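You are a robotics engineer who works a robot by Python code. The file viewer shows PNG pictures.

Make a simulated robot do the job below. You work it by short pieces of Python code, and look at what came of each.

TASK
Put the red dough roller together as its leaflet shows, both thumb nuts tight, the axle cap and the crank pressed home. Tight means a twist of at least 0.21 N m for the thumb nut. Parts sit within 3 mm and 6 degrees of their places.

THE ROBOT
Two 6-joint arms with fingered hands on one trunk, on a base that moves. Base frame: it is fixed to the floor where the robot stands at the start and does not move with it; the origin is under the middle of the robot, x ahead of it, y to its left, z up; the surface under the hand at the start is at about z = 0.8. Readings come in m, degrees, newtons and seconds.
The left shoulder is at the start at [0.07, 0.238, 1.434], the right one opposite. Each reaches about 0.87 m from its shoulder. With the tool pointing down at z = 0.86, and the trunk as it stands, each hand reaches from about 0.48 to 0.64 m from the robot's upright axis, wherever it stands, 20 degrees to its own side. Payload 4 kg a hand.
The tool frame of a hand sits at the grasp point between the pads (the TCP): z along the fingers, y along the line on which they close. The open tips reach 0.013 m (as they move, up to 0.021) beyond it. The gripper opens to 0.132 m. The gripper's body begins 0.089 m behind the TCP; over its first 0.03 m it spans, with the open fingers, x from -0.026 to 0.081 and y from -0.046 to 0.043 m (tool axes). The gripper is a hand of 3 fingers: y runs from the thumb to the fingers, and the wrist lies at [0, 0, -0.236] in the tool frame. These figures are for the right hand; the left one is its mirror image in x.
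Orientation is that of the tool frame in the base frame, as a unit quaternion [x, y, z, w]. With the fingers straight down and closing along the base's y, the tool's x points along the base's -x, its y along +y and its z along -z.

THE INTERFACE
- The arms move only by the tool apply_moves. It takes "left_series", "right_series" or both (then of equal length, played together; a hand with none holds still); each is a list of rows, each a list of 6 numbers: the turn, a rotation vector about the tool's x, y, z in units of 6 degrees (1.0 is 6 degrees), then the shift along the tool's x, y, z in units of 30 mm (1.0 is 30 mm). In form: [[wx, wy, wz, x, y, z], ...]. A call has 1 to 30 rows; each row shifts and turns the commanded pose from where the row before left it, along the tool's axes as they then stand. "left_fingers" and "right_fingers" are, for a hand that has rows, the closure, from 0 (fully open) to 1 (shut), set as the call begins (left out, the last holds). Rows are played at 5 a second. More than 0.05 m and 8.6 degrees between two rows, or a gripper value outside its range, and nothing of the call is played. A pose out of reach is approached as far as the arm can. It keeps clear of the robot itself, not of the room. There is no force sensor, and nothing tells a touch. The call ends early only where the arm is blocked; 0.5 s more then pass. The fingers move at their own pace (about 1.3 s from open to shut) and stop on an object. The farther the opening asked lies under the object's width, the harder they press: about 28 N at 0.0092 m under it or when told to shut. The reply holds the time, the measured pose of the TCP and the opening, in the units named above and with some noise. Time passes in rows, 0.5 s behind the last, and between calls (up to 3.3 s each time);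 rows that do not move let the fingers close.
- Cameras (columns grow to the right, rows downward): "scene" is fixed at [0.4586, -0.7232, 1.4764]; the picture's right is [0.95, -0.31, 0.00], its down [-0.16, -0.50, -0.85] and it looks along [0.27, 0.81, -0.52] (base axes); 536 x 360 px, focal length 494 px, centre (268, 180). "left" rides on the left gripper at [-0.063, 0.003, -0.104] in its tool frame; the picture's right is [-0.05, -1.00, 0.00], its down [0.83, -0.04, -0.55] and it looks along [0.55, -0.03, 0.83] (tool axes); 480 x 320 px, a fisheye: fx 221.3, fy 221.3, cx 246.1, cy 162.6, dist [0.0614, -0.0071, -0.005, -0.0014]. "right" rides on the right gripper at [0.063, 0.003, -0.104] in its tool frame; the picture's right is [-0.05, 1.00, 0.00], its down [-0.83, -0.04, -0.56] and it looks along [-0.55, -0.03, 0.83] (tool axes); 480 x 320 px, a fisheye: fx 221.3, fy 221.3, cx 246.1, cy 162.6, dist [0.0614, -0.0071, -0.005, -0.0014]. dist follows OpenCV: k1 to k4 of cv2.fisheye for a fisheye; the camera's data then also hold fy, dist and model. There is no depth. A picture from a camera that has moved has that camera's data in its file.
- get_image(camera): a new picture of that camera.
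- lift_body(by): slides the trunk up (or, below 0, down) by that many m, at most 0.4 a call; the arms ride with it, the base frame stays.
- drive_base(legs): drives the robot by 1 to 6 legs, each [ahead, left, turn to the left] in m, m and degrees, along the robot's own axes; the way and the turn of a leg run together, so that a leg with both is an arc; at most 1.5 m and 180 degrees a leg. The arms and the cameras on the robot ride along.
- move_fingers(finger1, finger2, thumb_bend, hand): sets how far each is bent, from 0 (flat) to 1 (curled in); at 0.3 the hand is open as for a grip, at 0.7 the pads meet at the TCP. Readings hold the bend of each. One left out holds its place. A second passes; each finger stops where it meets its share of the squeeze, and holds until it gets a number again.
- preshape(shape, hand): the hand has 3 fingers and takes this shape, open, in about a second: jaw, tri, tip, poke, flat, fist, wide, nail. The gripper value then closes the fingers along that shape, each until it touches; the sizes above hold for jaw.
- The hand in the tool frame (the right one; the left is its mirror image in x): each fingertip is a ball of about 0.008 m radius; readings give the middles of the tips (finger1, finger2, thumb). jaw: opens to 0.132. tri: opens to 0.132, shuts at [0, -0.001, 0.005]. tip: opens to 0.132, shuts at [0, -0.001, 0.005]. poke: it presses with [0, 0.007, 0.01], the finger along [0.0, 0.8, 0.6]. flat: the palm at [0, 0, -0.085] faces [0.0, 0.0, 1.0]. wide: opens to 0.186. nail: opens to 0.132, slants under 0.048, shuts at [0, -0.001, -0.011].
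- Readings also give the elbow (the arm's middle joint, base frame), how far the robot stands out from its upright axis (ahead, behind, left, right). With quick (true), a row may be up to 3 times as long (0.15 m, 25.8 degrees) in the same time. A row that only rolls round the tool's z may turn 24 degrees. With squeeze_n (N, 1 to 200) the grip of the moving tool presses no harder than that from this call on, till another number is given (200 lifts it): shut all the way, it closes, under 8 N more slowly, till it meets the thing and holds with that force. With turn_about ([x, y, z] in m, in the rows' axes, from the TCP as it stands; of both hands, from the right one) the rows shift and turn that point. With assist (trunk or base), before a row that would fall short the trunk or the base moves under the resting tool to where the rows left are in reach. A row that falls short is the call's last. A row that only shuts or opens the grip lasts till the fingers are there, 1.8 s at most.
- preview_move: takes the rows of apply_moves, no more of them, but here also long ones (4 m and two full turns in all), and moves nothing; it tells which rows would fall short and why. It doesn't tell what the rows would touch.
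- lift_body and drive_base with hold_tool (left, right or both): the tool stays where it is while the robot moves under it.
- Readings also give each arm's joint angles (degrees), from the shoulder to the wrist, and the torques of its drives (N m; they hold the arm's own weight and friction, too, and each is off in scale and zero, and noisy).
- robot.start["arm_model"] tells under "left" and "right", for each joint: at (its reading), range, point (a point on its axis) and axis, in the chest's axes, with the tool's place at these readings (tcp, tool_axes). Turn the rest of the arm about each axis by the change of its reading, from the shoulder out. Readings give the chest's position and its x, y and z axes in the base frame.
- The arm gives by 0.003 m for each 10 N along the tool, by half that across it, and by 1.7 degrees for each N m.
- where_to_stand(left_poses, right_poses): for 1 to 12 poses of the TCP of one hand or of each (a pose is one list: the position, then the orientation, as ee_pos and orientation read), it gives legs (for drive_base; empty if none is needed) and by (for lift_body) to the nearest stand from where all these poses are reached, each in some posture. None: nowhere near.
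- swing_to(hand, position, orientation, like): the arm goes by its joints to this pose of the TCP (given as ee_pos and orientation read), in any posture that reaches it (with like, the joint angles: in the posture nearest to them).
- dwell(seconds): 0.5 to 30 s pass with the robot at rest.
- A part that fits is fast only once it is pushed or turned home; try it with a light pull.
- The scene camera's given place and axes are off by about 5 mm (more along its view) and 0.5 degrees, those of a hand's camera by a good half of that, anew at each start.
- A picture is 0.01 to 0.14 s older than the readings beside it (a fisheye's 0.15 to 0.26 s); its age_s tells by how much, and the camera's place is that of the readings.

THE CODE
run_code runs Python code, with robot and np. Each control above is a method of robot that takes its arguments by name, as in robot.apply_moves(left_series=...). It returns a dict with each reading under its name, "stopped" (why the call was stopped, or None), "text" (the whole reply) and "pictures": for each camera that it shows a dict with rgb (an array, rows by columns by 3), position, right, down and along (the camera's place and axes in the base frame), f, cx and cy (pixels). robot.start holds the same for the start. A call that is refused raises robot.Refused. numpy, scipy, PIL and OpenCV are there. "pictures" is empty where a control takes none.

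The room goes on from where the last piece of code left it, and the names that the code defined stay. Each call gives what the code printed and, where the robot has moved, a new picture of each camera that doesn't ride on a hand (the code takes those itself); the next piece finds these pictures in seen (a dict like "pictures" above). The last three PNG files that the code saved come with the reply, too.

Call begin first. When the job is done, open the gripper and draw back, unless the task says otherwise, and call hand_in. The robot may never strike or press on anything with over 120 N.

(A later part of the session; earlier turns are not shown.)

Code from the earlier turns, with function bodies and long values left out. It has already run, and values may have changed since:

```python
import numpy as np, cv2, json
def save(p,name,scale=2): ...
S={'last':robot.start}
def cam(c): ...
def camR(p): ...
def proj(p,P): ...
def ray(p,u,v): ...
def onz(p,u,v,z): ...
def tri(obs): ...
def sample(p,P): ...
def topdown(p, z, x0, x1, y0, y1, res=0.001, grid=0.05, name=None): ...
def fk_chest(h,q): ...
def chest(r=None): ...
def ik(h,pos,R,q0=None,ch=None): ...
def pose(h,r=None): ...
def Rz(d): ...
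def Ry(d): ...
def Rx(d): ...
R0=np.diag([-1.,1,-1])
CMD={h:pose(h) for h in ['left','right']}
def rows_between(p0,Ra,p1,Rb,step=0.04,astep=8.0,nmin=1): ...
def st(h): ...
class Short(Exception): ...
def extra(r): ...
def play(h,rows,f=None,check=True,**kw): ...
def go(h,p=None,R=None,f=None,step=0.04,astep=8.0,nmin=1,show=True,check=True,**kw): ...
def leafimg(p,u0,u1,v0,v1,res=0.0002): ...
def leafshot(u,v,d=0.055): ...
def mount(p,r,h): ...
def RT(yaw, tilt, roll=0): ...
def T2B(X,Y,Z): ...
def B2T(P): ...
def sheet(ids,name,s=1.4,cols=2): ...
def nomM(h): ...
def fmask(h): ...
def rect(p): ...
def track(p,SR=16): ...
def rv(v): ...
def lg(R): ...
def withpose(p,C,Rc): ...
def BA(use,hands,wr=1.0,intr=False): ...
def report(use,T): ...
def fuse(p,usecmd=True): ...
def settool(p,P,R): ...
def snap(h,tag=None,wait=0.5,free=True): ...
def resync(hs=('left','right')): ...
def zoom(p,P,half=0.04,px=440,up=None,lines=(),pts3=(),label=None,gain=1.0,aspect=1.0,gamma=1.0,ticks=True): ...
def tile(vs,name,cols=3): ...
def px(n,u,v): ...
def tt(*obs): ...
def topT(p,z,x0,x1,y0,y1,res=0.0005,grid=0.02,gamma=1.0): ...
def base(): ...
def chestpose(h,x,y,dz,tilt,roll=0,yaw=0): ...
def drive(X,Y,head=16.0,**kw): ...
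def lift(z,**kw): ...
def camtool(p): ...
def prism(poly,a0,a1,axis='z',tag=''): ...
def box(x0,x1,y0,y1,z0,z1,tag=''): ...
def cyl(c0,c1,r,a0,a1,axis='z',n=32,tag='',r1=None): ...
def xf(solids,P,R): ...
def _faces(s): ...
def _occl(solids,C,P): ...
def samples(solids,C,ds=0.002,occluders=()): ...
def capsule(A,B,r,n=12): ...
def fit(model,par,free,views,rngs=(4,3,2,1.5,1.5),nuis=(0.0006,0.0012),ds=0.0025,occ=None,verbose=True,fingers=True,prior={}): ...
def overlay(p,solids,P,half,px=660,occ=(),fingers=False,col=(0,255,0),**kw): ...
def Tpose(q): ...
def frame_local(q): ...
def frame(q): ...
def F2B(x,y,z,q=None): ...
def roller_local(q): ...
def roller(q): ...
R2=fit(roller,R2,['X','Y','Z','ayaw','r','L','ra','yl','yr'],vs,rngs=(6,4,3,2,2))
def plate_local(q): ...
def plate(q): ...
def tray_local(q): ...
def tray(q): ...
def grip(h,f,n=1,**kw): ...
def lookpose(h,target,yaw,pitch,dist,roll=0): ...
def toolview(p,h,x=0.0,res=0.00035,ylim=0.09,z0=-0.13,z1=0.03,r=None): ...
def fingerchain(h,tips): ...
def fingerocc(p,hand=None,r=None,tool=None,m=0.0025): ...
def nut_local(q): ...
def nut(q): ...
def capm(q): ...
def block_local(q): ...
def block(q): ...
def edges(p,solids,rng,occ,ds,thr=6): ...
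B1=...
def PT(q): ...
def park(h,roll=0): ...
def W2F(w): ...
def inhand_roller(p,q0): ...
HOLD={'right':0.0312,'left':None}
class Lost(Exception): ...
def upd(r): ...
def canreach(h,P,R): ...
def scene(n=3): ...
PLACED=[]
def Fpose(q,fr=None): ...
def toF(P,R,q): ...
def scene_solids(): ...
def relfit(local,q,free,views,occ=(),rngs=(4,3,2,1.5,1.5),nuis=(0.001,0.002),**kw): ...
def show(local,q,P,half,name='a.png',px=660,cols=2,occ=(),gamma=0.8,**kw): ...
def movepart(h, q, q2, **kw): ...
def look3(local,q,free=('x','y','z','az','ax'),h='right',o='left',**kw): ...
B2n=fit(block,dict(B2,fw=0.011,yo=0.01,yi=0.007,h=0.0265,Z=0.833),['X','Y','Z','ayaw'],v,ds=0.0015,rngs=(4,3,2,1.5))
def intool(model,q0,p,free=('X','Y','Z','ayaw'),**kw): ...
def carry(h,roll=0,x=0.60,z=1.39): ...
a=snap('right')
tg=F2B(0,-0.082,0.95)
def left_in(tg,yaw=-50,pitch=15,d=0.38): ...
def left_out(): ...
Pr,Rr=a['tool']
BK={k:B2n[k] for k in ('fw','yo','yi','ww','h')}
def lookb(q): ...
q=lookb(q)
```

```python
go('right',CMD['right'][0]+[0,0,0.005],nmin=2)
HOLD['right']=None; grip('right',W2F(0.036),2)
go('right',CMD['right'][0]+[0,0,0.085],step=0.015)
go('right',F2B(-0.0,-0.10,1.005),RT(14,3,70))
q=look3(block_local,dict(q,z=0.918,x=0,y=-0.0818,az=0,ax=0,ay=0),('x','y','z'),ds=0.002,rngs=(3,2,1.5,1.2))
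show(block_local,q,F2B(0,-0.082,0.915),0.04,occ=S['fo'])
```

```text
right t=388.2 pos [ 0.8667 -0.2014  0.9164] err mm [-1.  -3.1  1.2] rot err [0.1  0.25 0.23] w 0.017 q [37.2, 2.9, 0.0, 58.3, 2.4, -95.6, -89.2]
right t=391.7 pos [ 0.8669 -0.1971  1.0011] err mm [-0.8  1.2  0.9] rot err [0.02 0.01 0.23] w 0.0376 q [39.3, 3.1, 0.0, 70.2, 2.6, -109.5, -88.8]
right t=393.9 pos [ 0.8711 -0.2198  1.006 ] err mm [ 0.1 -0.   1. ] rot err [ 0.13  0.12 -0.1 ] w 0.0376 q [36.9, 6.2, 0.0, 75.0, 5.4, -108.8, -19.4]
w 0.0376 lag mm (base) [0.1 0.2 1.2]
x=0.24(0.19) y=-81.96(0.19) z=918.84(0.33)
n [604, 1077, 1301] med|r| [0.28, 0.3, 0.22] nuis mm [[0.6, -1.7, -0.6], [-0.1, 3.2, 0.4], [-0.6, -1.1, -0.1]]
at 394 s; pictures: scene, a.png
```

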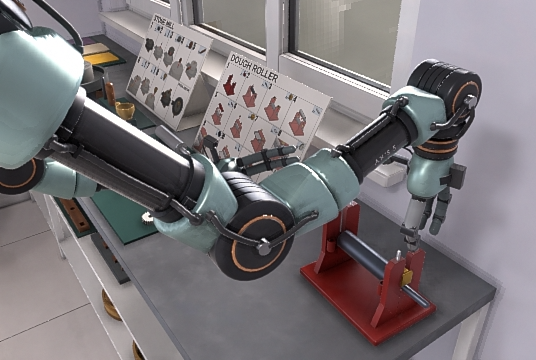

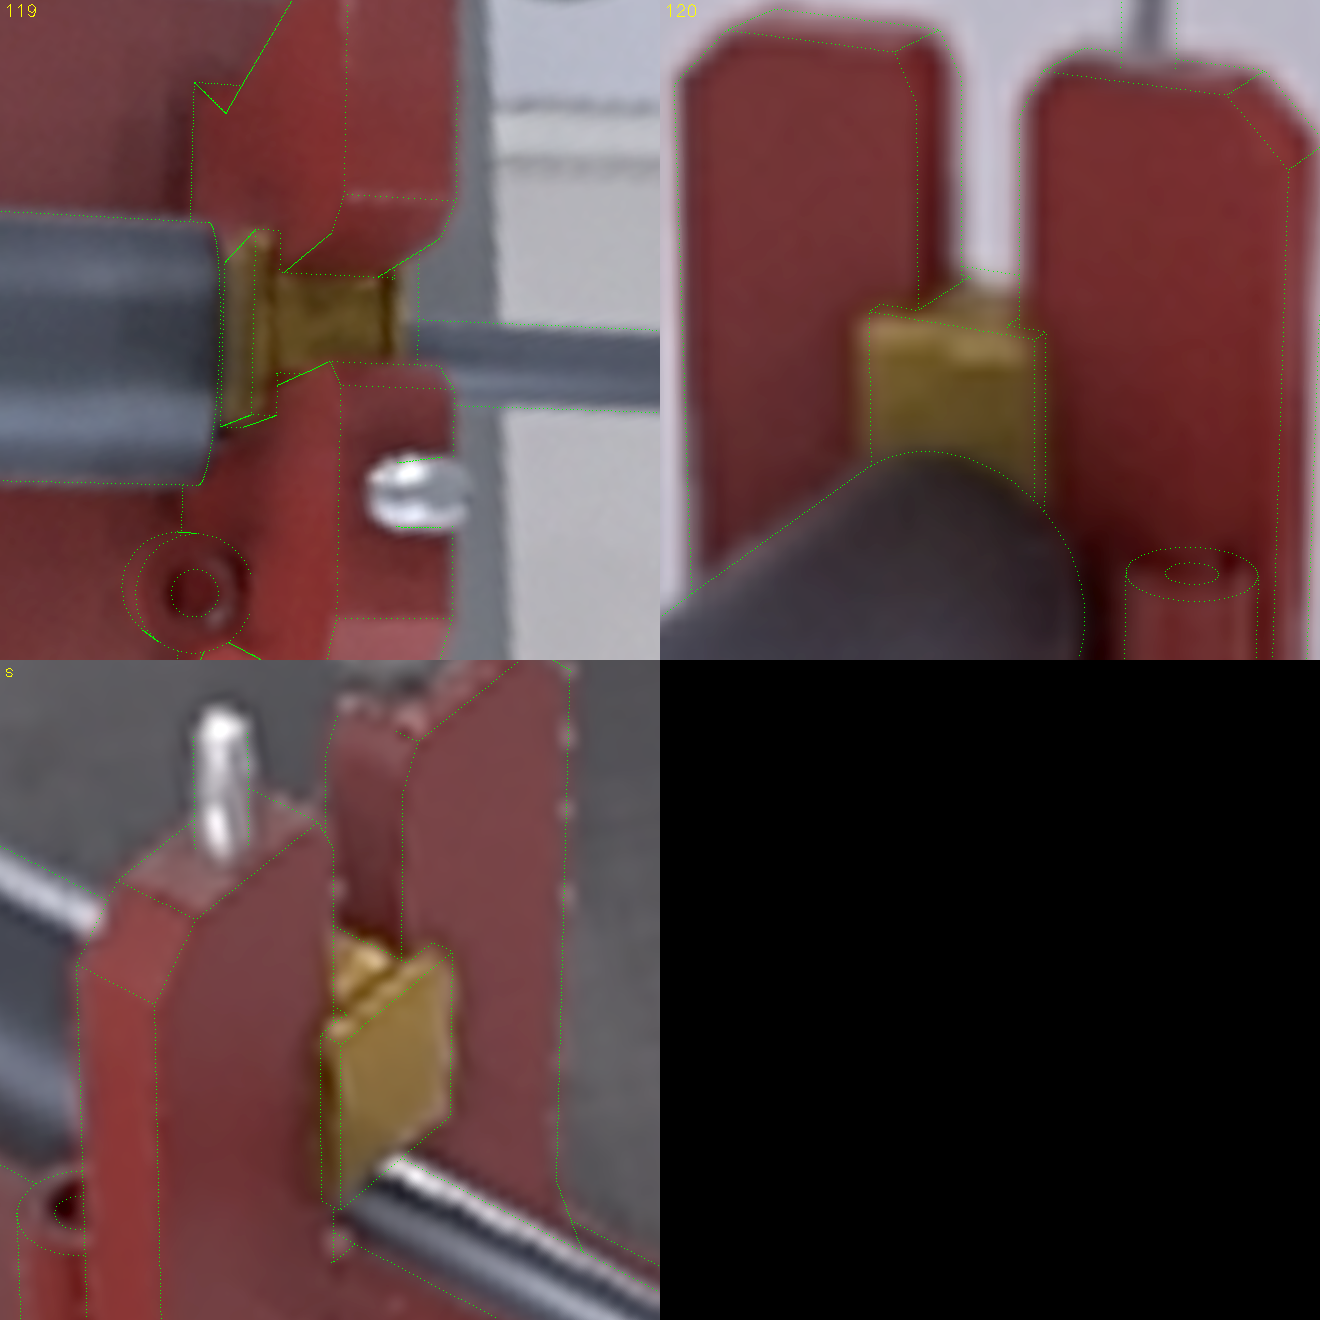

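```python
PLACED.append((block_local,dict(q,z=0.918,az=0,ax=0,ay=0)))
left_out()
go('right',CMD['right'][0]+[0,0,0.04],RT(16,15,70),show=False); park('right',60)
drive(0.02,0.60,16); lift(1.335)
Pb=PT(B1); v=[]
go('right',Pb+T2B(0.02,0,0.12),RT(16,15,40),f=W2F(0.06),show=False)
for dP,R in [((0.02,0,0.10),RT(16,10,0)),((0.04,0,0.10),RT(16,25,165)),((0.01,0,0.095),RT(16,5,74))]:
    go('right',Pb+T2B(*dP),R,show=False); v.append(snap('right'))
go('right',Pb+[0,0,0.05],Rz(15-74)@R0,f=W2F(0.036),step=0.01); v.append(snap('right'))
B1n=fit(block,dict(B1,Z=0.833,**BK),['X','Y','Z','ayaw'],v,ds=0.0015,rngs=(4,3,2,1.5))
tile([overlay(p,block(B1n),PT(B1n)-[0,0,0.012],0.025,440,gamma=0.7) for p in S['fitviews']],'a.png',3); save(v[-1],'b.png')
```

```text
left t=397.9 pos [0.6741 0.3118 1.1718] err mm [3.9 0.2 1.3] rot err [-0.15 -0.05 -0.06] w 0.1319 q [18.8, 16.9, 0.0, 127.3, 15.8, -102.5, 100.5]
right t=400.7 pos [ 0.8286 -0.225   1.1707] err mm [-0.7  0.3  0. ] rot err [ 0.13 -0.    0.04] w 0.0376 q [19.0, 15.6, 0.0, 127.3, 14.9, -103.0, -20.5]
[]
base T [0.0221 0.5941 0.    ] 15.8 stands [0.6, 0.262, 0.392, 0.386] t 405.4
[] [-0.1305, 0.5803, 1.3366]
right t=420.3 pos [0.4584 0.4859 0.8814] err mm [ 0.4 -1.1 -0.5] rot err [0.06 0.1  0.33] w 0.0361 q [24.1, 2.7, 0.0, 82.8, 2.6, -106.9, -15.6]
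X=568.33(0.34) Y=351.80(0.36) Z=830.99(0.81) ayaw=105.41(0.34)
n [206, 152, 206, 189] med|r| [0.43, 0.23, 0.44, 0.6] nuis mm [[0.0, -0.5, 0.0], [0.4, 0.3, -0.0], [0.1, 0.2, 0.0], [-0.5, 0.1, -0.0]]
at 421 s; pictures: scene, a.png, b.png
```

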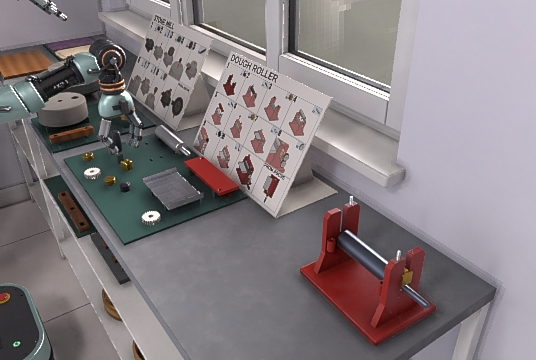

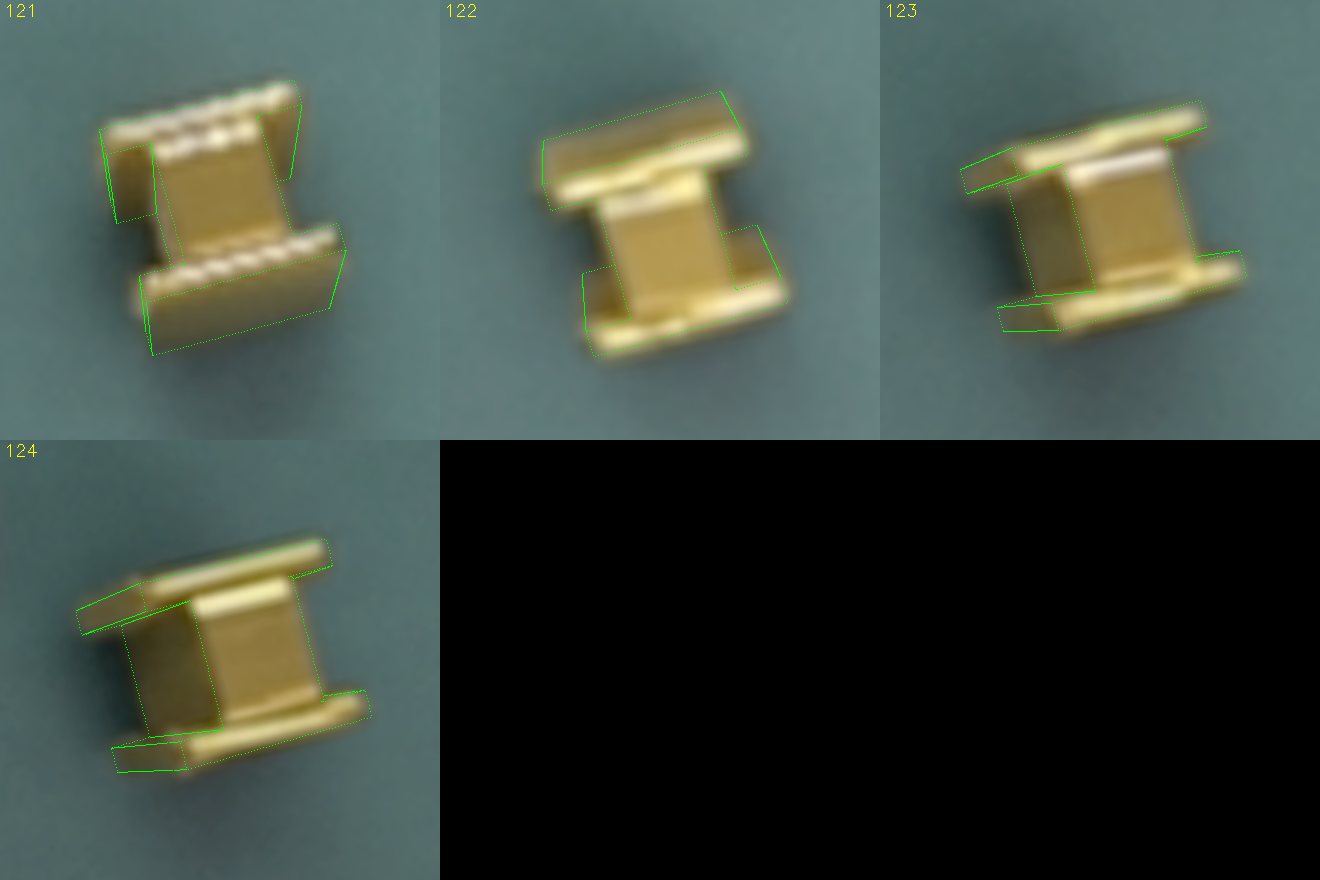

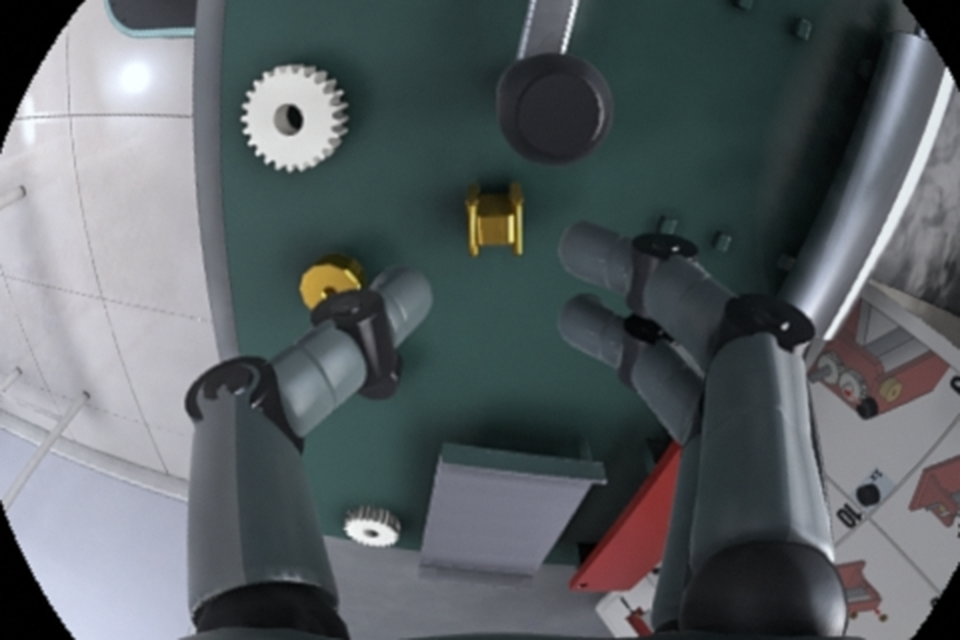

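```python
B1n['Z']=0.8325
Pq,Rq=Tpose(B1n); GP=Pq+[0,0,-0.0035]; GR=Rq@Rz(180)@R0
go('right',GP,GR,step=0.008); b=snap('right')
B1f=dict(B1n,ayaw=B1n['ayaw']-np.pi)
intool(block,B1f,b,ds=0.0012,prior={'Z':0.0005})
r=grip('right',W2F(0.013),3); c=snap('right',free=False); qq=intool(block,B1f,c,ds=0.0012,prior={'Z':0.0005})
HOLD['right']=r['right_gripper_width']
go('right',GP+[0,0,0.02],GR,step=0.007); d=snap('right'); qq=intool(block,dict(qq,Z=qq['Z']+0.02,ax=0,ay=0),d,('X','Y','Z','ayaw'),ds=0.0012,prior={'Z':0.0005})
tile([zoom(b,Pq-[0,0,0.01],0.035,440,gamma=0.7),zoom(c,Pq-[0,0,0.01],0.035,440,gamma=0.7),overlay(d,block(qq),PT(qq)-[0,0,0.01],0.035,440,gamma=0.7)],'a.png',3)
go('right',GP+[0,0,0.105],GR,step=0.015)
carry('right',0)
drive(0.175,-0.01,16)
```

```text
right t=423.2 pos [0.459  0.4875 0.8282] err mm [ 1.1  0.6 -0.8] rot err [-0.1   0.06 -0.15] w 0.0363 q [23.2, 2.3, 0.0, 74.3, 2.1, -97.5, -14.8]
in tool [-1.7 -0.9 -3.6] rot [ 0.2 -0.   0.5] w 0.0363 [[0.0116, 0.0255, 0.0054], [-0.0112, 0.0255, 0.0051], [-0.0002, -0.0266, 0.0039]]
in tool [-1.1 -0.9 -4.1] rot [ 0.2 -0.  -0.7] w 0.018 [[0.0121, 0.0152, 0.0054], [-0.0119, 0.0147, 0.0044], [-0.0004, -0.016, 0.003]]
right t=427.2 pos [0.4582 0.4867 0.8483] err mm [ 0.3 -0.2 -0.7] rot err [-0.1   0.06 -0.15] w 0.0184 q [23.4, 2.4, 0.0, 77.8, 2.2, -101.2, -14.7]
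in tool [-0.7 -0.3 -4.4] rot [ 0.2 -0.   1.1] w 0.0184 [[0.0116, 0.0145, 0.0039], [-0.0116, 0.0153, 0.0045], [-0.0004, -0.016, 0.003]]
right t=429.4 pos [0.46   0.4869 0.934 ] err mm [ 2.1 -0.   0. ] rot err [-0.1   0.06 -0.15] w 0.0184 q [27.0, 2.8, 0.0, 88.0, 2.8, -115.1, -14.3]
right t=431.7 pos [0.5145 0.5018 0.9601] err mm [ 1.6 -0.7 -1.1] rot err [-0.02  0.11  0.07] w 0.0184 q [38.7, 2.3, 0.0, 73.8, 1.8, -112.4, -90.5]
[] [-0.1295, 0.5836, 1.3888]
[]
base T [ 0.1809 -0.004   0.    ] 16.2 stands [0.637, 0.263, 0.395, 0.315] t 436.7
at 437 s; pictures: scene, a.png
```

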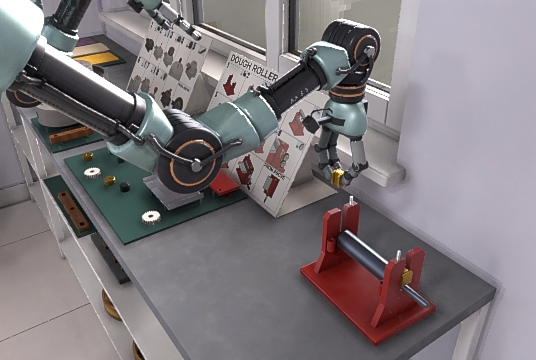

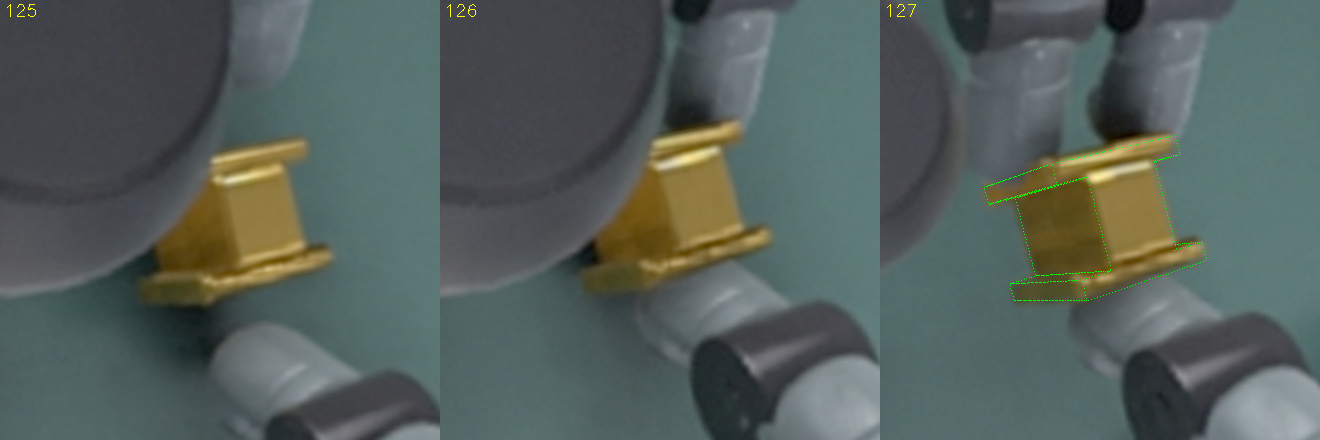

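```python
tg=F2B(0,0.082,0.95); left_in(tg,-50,18,0.38)
a=snap('right'); Pr,Rr=a['tool']
q=toF(Pr+Rr@np.array([-0.0007,-0.0003,-0.0040]),Rr@R0.T,BK)
q=movepart('right',q,dict(q,x=0,y=0.0818,z=0.998,az=0,ax=0,ay=0),step=0.01)
q=movepart('right',q,dict(q,z=0.981),step=0.01)
q=look3(block_local,q,('x','y','z','az','ax','ay'),ds=0.002,prior={'ax':0.04,'ay':0.04},rngs=(3,2,1.5,1.2))
show(block_local,q,F2B(0,0.082,0.96),0.04,occ=S['fo'])
```

```text
left t=440.2 pos [0.6668 0.1506 1.0374] err mm [ 0.4  0.7 -1.4] rot err [-0.15 -0.09 -0.01] w 0.1319 q [1.2, -8.5, 0.0, 75.5, 104.2, -69.9, -24.4]
right t=442.2 pos [ 0.8255 -0.0437  0.9946] err mm [-0.5 -0.9  0.2] rot err [0.01 0.26 0.22] w 0.0185 q [37.7, 3.2, 0.0, 71.8, 2.6, -109.6, -89.1]
right t=443.0 pos [ 0.8257 -0.0424  0.9779] err mm [-0.3  0.4  0.5] rot err [0.01 0.26 0.22] w 0.0185 q [36.9, 3.0, 0.0, 70.2, 2.5, -107.1, -89.1]
w 0.0185 lag mm (base) [-1.2  0.4  0.5]
x=-0.93(0.28) y=82.59(0.17) z=982.66(0.38) az=-1.49(0.67) ax=-0.27(0.95) ay=1.88(0.89)
n [1143, 1218, 1425] med|r| [0.3, 0.37, 0.26] nuis mm [[-0.0, 0.5, -0.6], [0.5, -0.1, -0.7], [-0.8, -0.8, -0.2]]
at 444 s; pictures: scene, a.png
```

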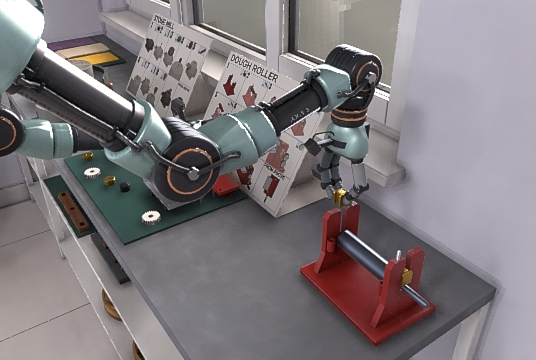

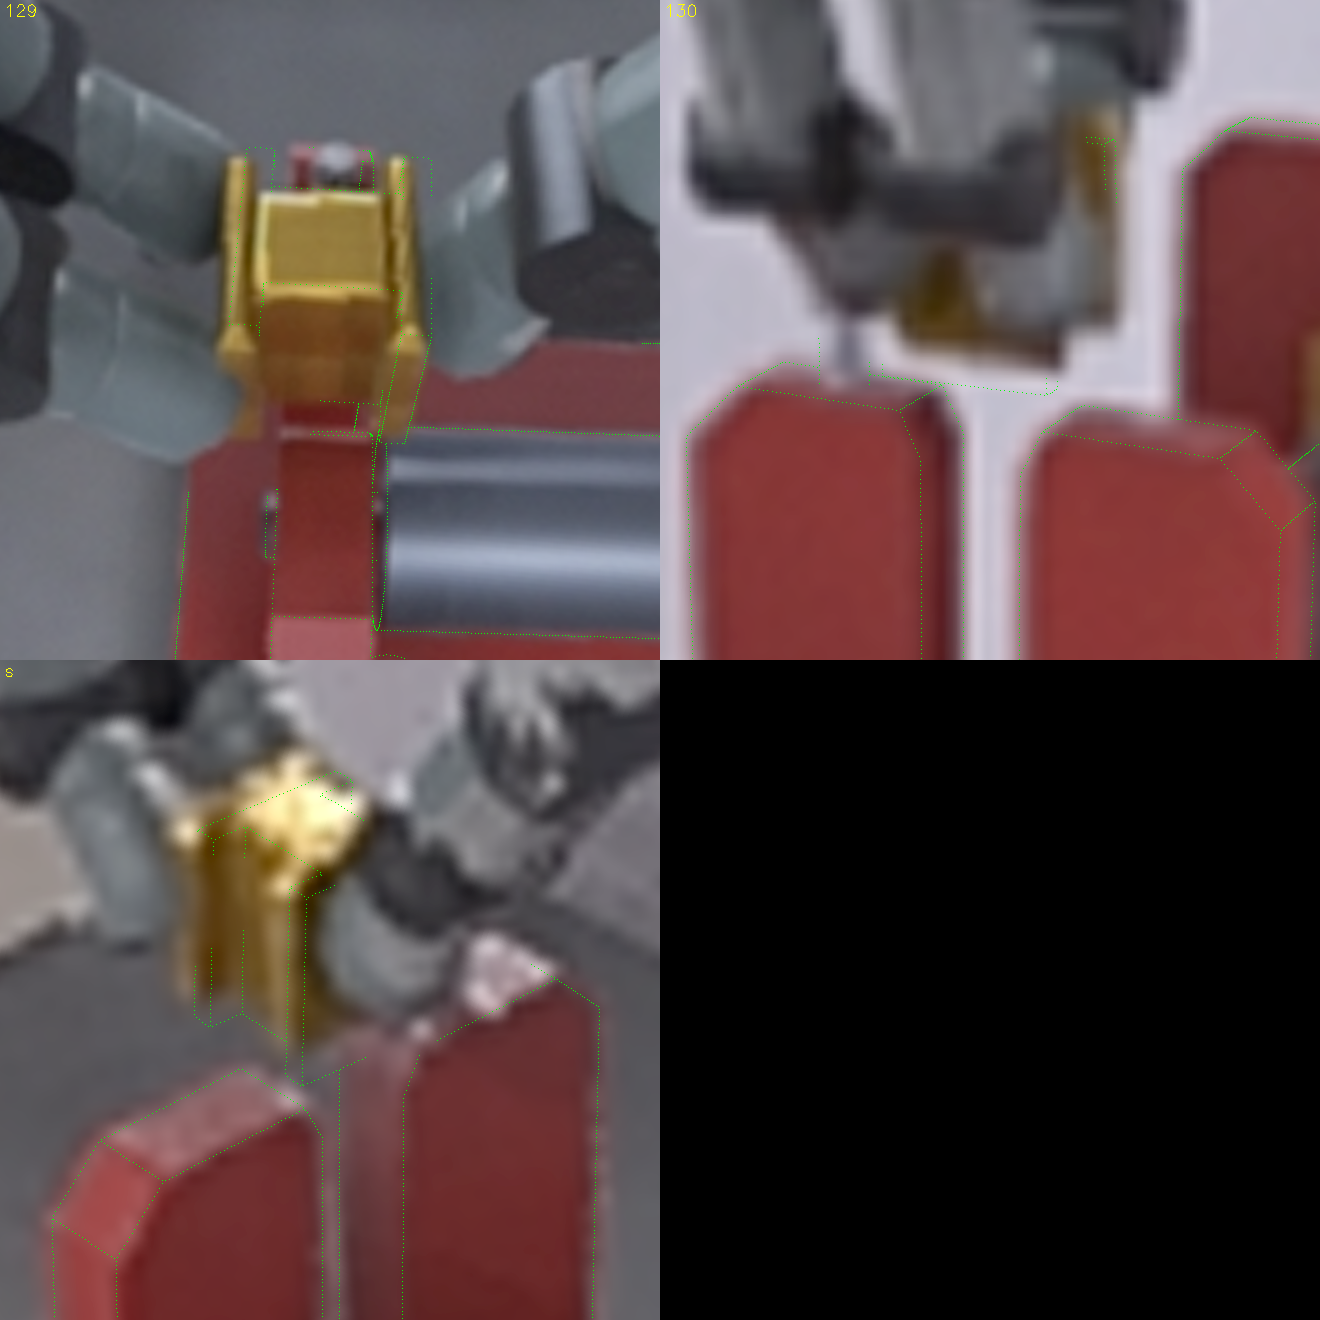

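```python
vs=S['fitviews']
q=relfit(block_local,dict(q,x=-0.0028,z=0.9858,y=0.083,az=0,ax=0,ay=0),['x','y','z','az','ax','ay'],vs,occ=S['fo'],ds=0.002,prior={'ax':0.04,'ay':0.04},rngs=(2,1.5,1.2))
show(block_local,q,F2B(0,0.082,0.96),0.04,occ=S['fo']); print(S['last']['right_fingertips'])
```

```text
x=-2.84(0.24) y=83.58(0.15) z=986.48(0.32) az=1.17(0.57) ax=-0.47(0.75) ay=0.70(0.85)
n [1151, 1214, 1434] med|r| [0.29, 0.35, 0.24] nuis mm [[-0.2, 0.1, -0.2], [0.3, 0.0, -0.5], [-0.7, -0.7, -0.2]]
[[0.0116, 0.0145, 0.0039], [-0.0116, 0.0153, 0.0045], [-0.0004, -0.016, 0.003]]
at 444 s; pictures: a.png
```

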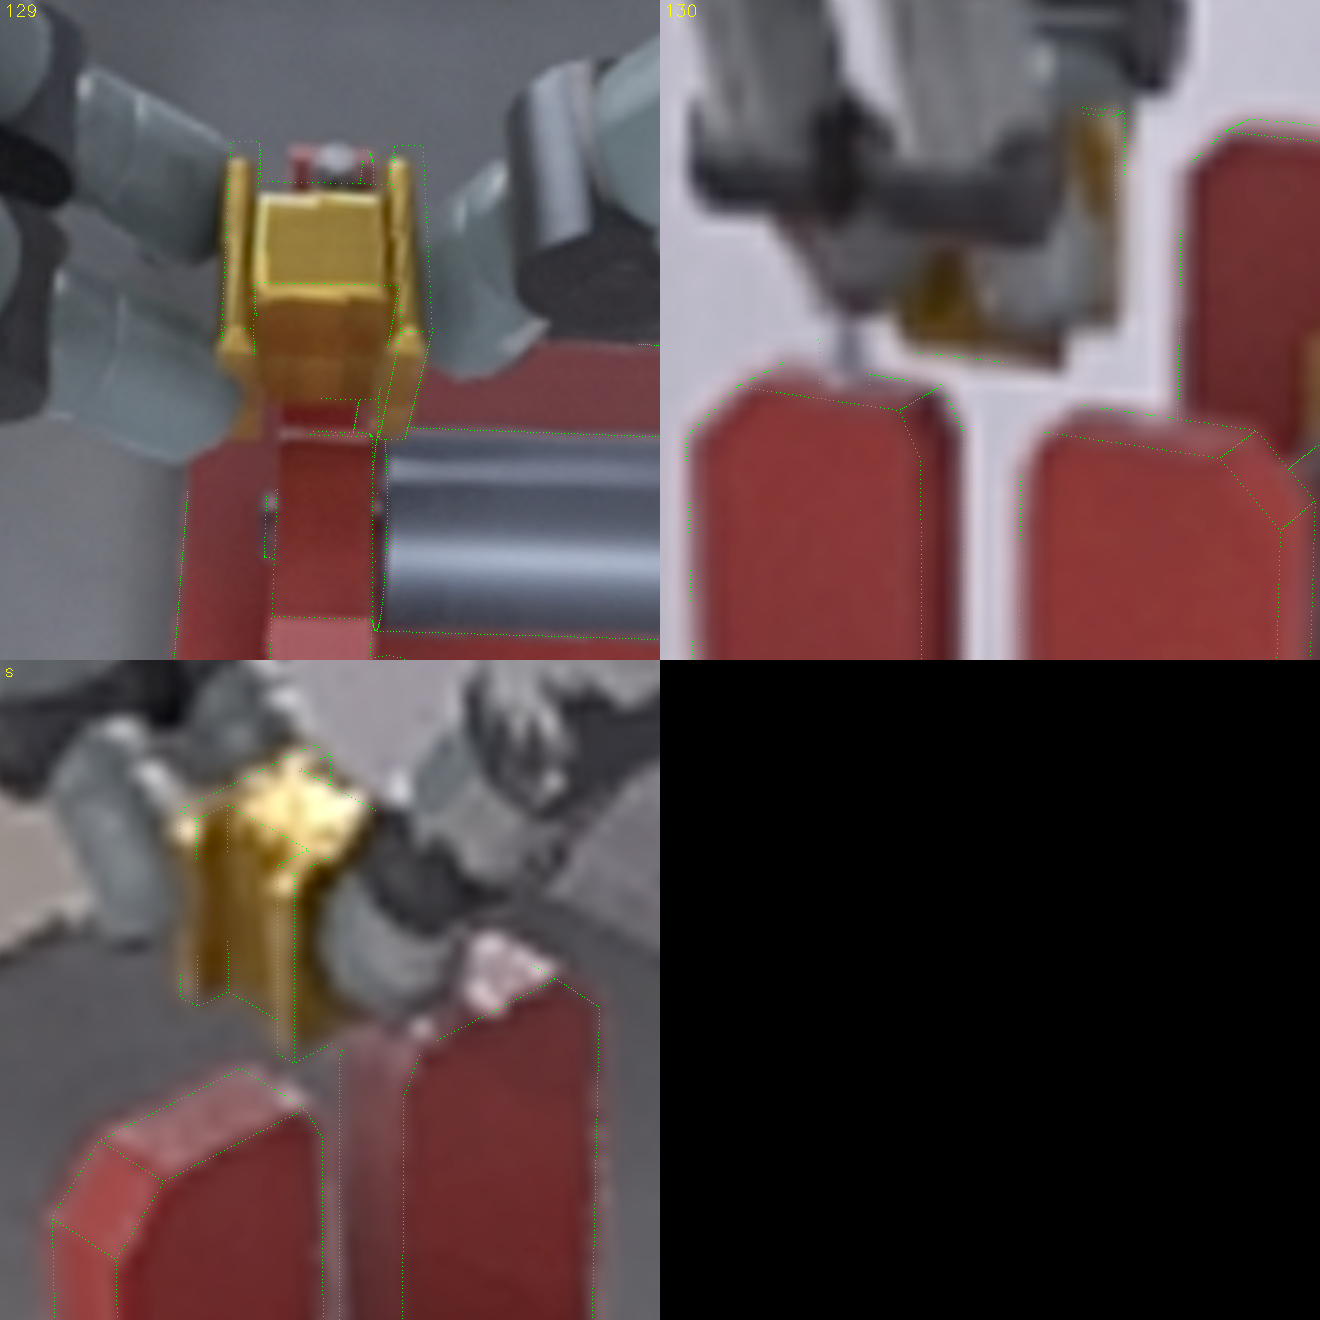

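```python
def lookb(q):
    return look3(block_local,q,('x','y','z','az','ax','ay'),ds=0.002,prior={'ax':0.01,'ay':0.01},rngs=(2.5,2,1.5,1.2))
q.update(h=0.0255,z=q['z']-0.001,ax=0,ay=0)
q=movepart('right',q,dict(q,x=0,y=0.0818,z=0.978,az=0),step=0.003); q=lookb(q)
show(block_local,q,F2B(0,0.082,0.955),0.04,occ=S['fo'])
```

```text
right t=444.6 pos [ 0.8271 -0.044   0.9705] err mm [-2.1 -0.1  0.6] rot err [-0.09  0.13  0.23] w 0.0184 q [37.2, 3.2, 0.0, 68.3, 2.4, -105.4, -88.0]
w 0.0184 lag mm (base) [-1.4  0.3  0.4]
x=0.72(0.26) y=81.64(0.13) z=978.22(0.36) az=0.23(0.58) ax=-0.13(0.47) ay=0.11(0.52)
n [1153, 1178, 1396] med|r| [0.31, 0.37, 0.25] nuis mm [[0.8, 0.8, -0.9], [0.5, -0.1, -0.7], [-0.9, -1.0, -0.0]]
at 445 s; pictures: scene, a.png
```

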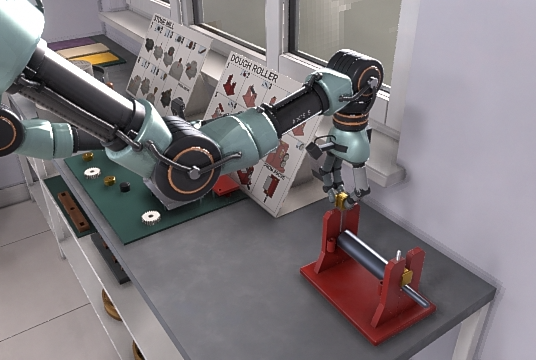

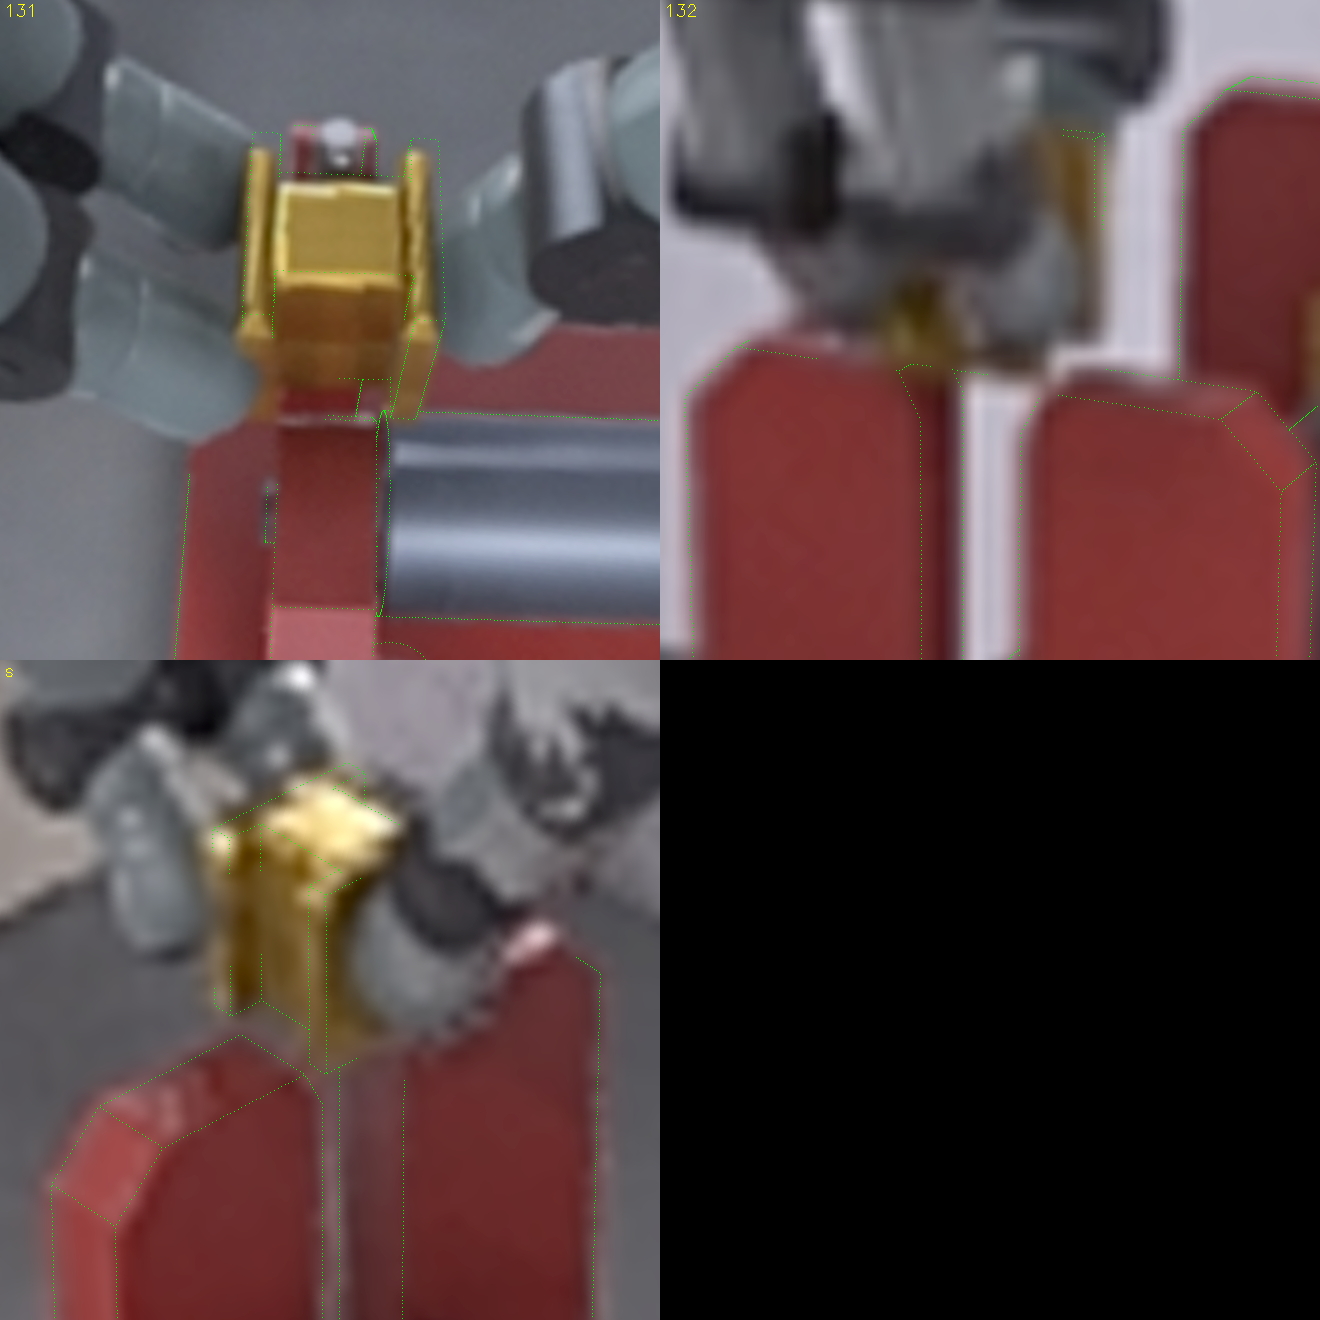

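```python
q=movepart('right',q,dict(q,x=0.0002,z=0.963),step=0.002); q=lookb(q)
assert abs(q['z']-0.963)<0.003
go('right',CMD['right'][0]-[0,0,0.037],step=0.004); q=lookb(dict(q,z=q['z']-0.037))
show(block_local,q,F2B(0,0.082,0.92),0.04,occ=S['fo'])
```

```text
right t=446.9 pos [ 0.8277 -0.0437  0.9543] err mm [-1.   0.3 -0.4] rot err [-0.08  0.02  0.23] w 0.0184 q [36.6, 3.2, 0.0, 66.5, 2.5, -103.0, -88.0]
w 0.0184 lag mm (base) [-0.8  0.4 -0.1]
x=0.02(0.25) y=81.26(0.12) z=963.14(0.39) az=0.18(0.57) ax=0.04(0.45) ay=0.19(0.51)
n [1133, 1143, 1345] med|r| [0.27, 0.37, 0.24] nuis mm [[0.5, 0.3, -1.4], [0.8, 0.3, -0.8], [-0.8, -1.0, 0.0]]
right t=449.8 pos [ 0.8286 -0.0442  0.9187] err mm [-0.1 -0.2  1. ] rot err [-0.08  0.02  0.23] w 0.0184 q [35.9, 3.0, 0.0, 61.1, 2.3, -96.9, -88.2]
w 0.0184 lag mm (base) [0.4 0.2 1.2]
x=0.36(0.46) y=81.28(0.12) z=924.00(0.63) az=0.07(0.67) ax=0.09(0.56) ay=0.19(0.56)
n [975, 1002, 1291] med|r| [0.26, 0.38, 0.28] nuis mm [[-0.5, 0.5, -1.7], [0.7, 0.2, -0.9], [-0.7, -0.9, -0.2]]
at 450 s; pictures: scene, a.png
```

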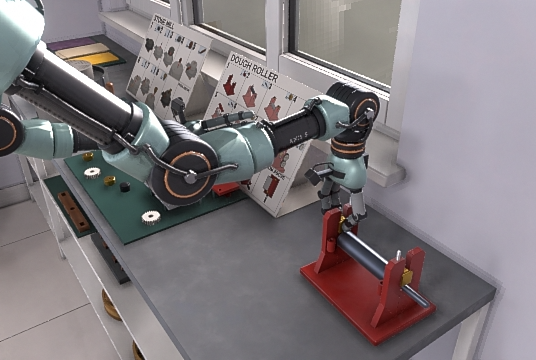

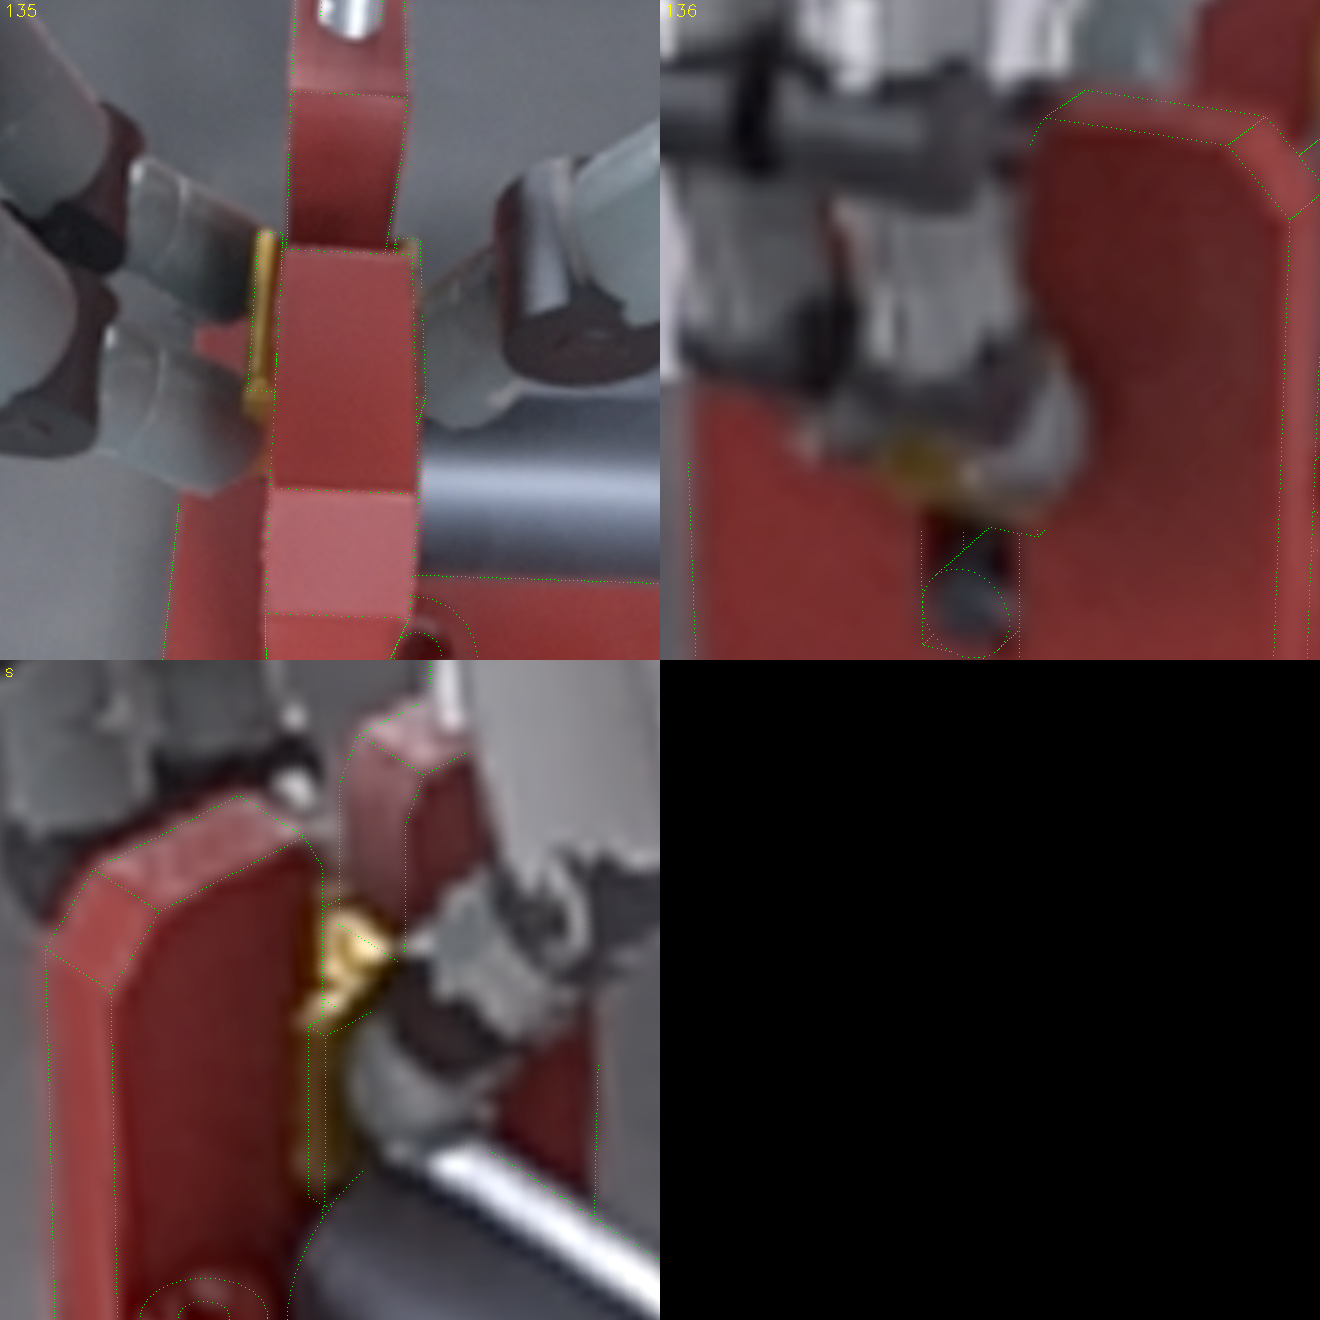

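```python
HOLD['right']=None; grip('right',W2F(0.036),2)
go('right',CMD['right'][0]+[0,0,0.085],step=0.015)
go('right',F2B(0,0.07,1.005),RT(14,5,-60))
q=look3(block_local,dict(q,z=0.917,x=0,y=0.0818,az=0,ax=0,ay=0),('x','y','z'),ds=0.002,rngs=(3,2,1.5,1.2))
show(block_local,q,F2B(0,0.082,0.905),0.04,occ=S['fo'])
```

```text
right t=453.4 pos [ 0.8291 -0.045   1.003 ] err mm [ 0.4 -1.   0.3] rot err [-0.19  0.01  0.23] w 0.0366 q [38.7, 3.4, 0.0, 71.9, 2.6, -110.5, -87.9]
right t=455.4 pos [ 0.8282 -0.0545  1.0056] err mm [-1.9  0.3  0.6] rot err [-0.2  -0.13  0.28] w 0.0366 q [34.4, 4.9, 0.0, 79.2, 4.2, -108.5, -149.2]
w 0.0366 lag mm (base) [-2.   0.7 -0. ]
x=0.03(0.19) y=82.06(0.22) z=917.97(0.31)
n [694, 1203, 1375] med|r| [0.25, 0.37, 0.27] nuis mm [[1.1, 1.5, -0.1], [0.8, 0.4, -1.0], [-0.7, -0.7, -0.2]]
at 456 s; pictures: scene, a.png
```

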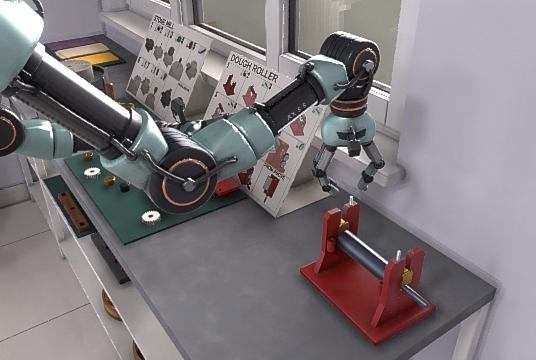

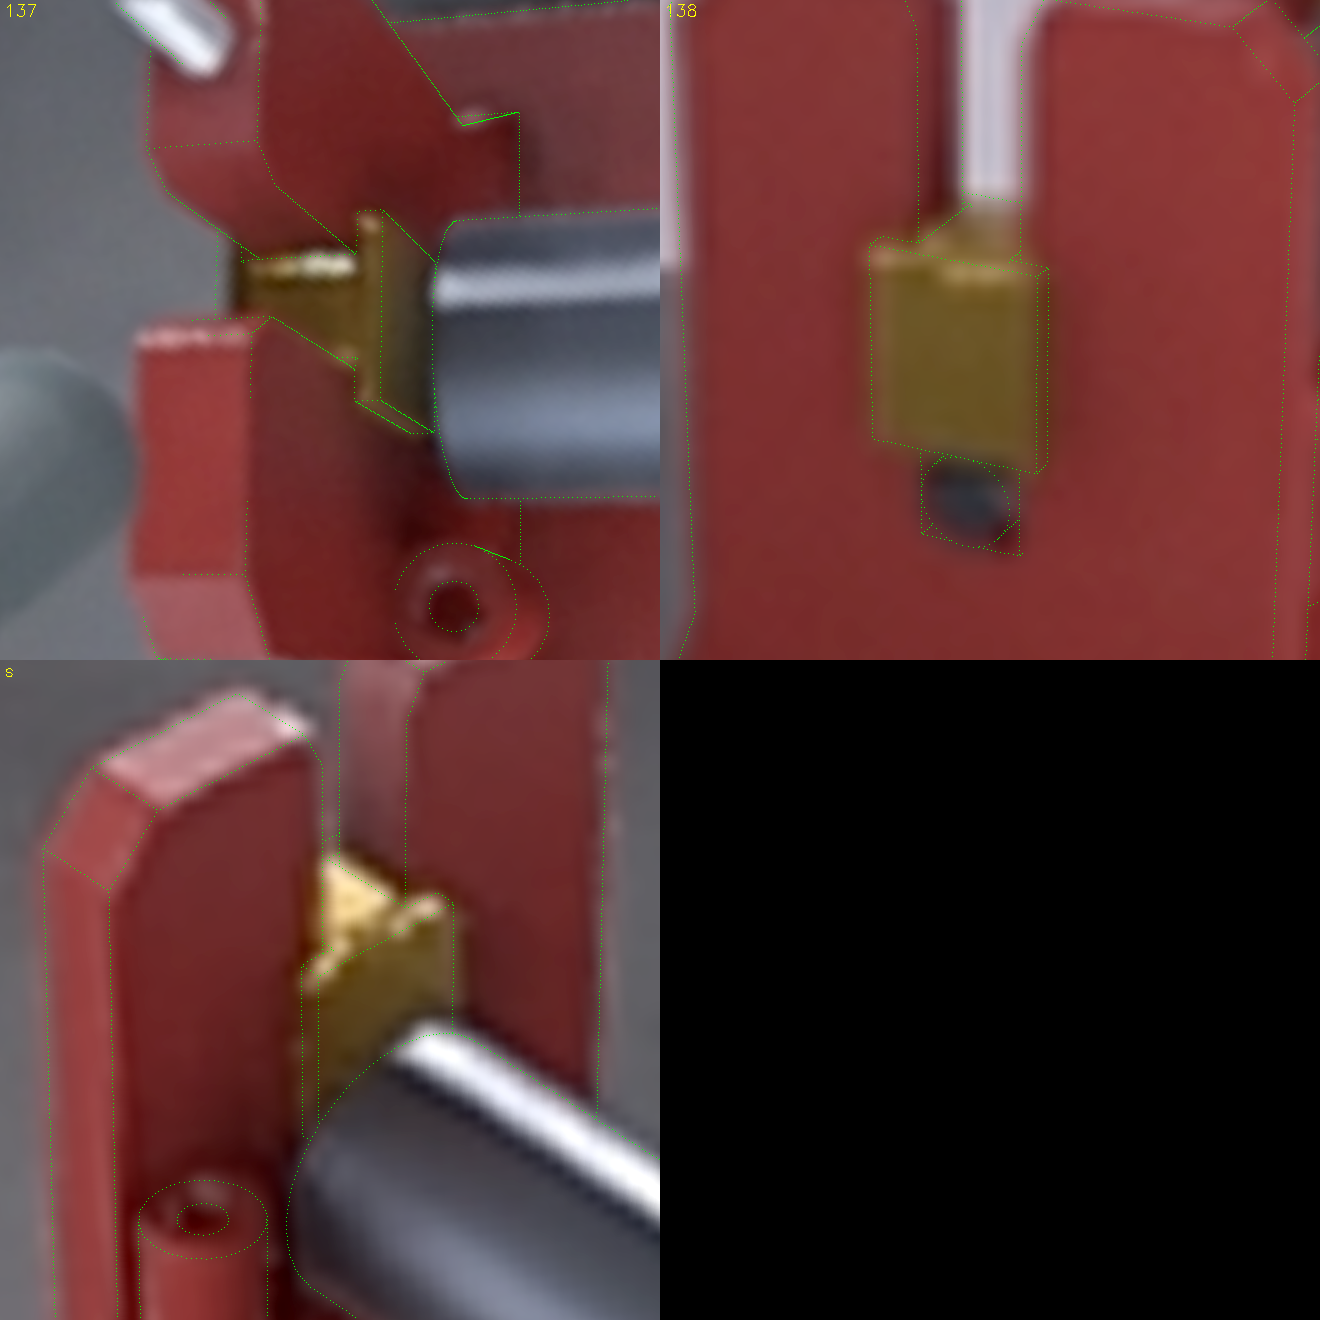

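```python
PLACED.append((block_local,dict(q,z=0.9178,az=0,ax=0,ay=0)))
left_out()
go('right',CMD['right'][0]+[0,0,0.05],RT(16,20,-40),show=False); park('right',0)
drive(0.155,0.665,16); lift(1.335)
v=[]
for P,R in [(T2B(0.73,0.41,0.96),RT(16,10,0)),(T2B(0.735,0.41,0.96),RT(16,8,60)),(T2B(0.745,0.41,0.97),RT(16,18,150))]:
    go('right',P,R,show=False,f=W2F(0.05)); v.append(snap('right'))
R2n=fit(roller,dict(R2,Z=0.828),['X','Y','Z','ayaw'],v,rngs=(6,4,3,2,2))
Pq,Rq=Tpose(R2n); GP=Pq+Rq@np.array([0,-0.004,0]); GP[2]=0.830; GR=Rq@R0@Rz(90)
go('right',GP+[0,0,0.125],RT(16,8,90),show=False)
go('right',GP+[0,0,0.09],GR,show=False); a=snap('right')
go('right',GP+[0,0,0.045],GR,step=0.02,show=False); b=snap('right')
R2m=fit(roller,R2n,['X','Y','Z','ayaw','yr'],v+[a,b],rngs=(3,2,2))
tile([overlay(p,roller(R2m),GP,0.13,660,gamma=0.8) for p in (v[0],b)],'a.png',2)
```

```text
left t=459.8 pos [0.6338 0.4671 1.1713] err mm [-1.7 -0.8  0.3] rot err [-0.02  0.07  0.18] w 0.1319 q [18.7, 16.2, 0.0, 128.0, 15.2, -103.4, 100.3]
right t=463.0 pos [ 0.7906 -0.0719  1.1701] err mm [-1.2 -2.1  0.4] rot err [ 0.04 -0.18  0.44] w 0.0366 q [18.1, 16.9, 0.0, 128.1, 16.0, -102.5, -79.6]
[]
base T [0.1562 0.6664 0.    ] 16.2 stands [0.583, 0.261, 0.388, 0.394] t 467.4
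[] [-0.0192, 0.6869, 1.3351]
X=723.51(0.39) Y=416.65(0.40) Z=827.64(0.46) ayaw=1.56(0.07)
n [224, 132, 171] med|r| [0.17, 0.17, 0.26] nuis mm [[-0.1, 0.5, 0.6], [0.5, -0.7, -0.3], [-0.4, 0.2, -0.3]]
X=723.67(0.30) Y=416.63(0.30) Z=828.23(0.34) ayaw=1.46(0.05) yr=114.51(0.36)
n [222, 131, 170, 198, 190] med|r| [0.16, 0.15, 0.24, 0.31, 0.26] nuis mm [[0.1, 0.6, 0.7], [0.7, -0.6, -0.2], [-0.3, 0.3, -0.0], [-0.2, -0.0, 0.1], [-0.3, -0.2, -0.6]]
at 481 s; pictures: scene, a.png
```

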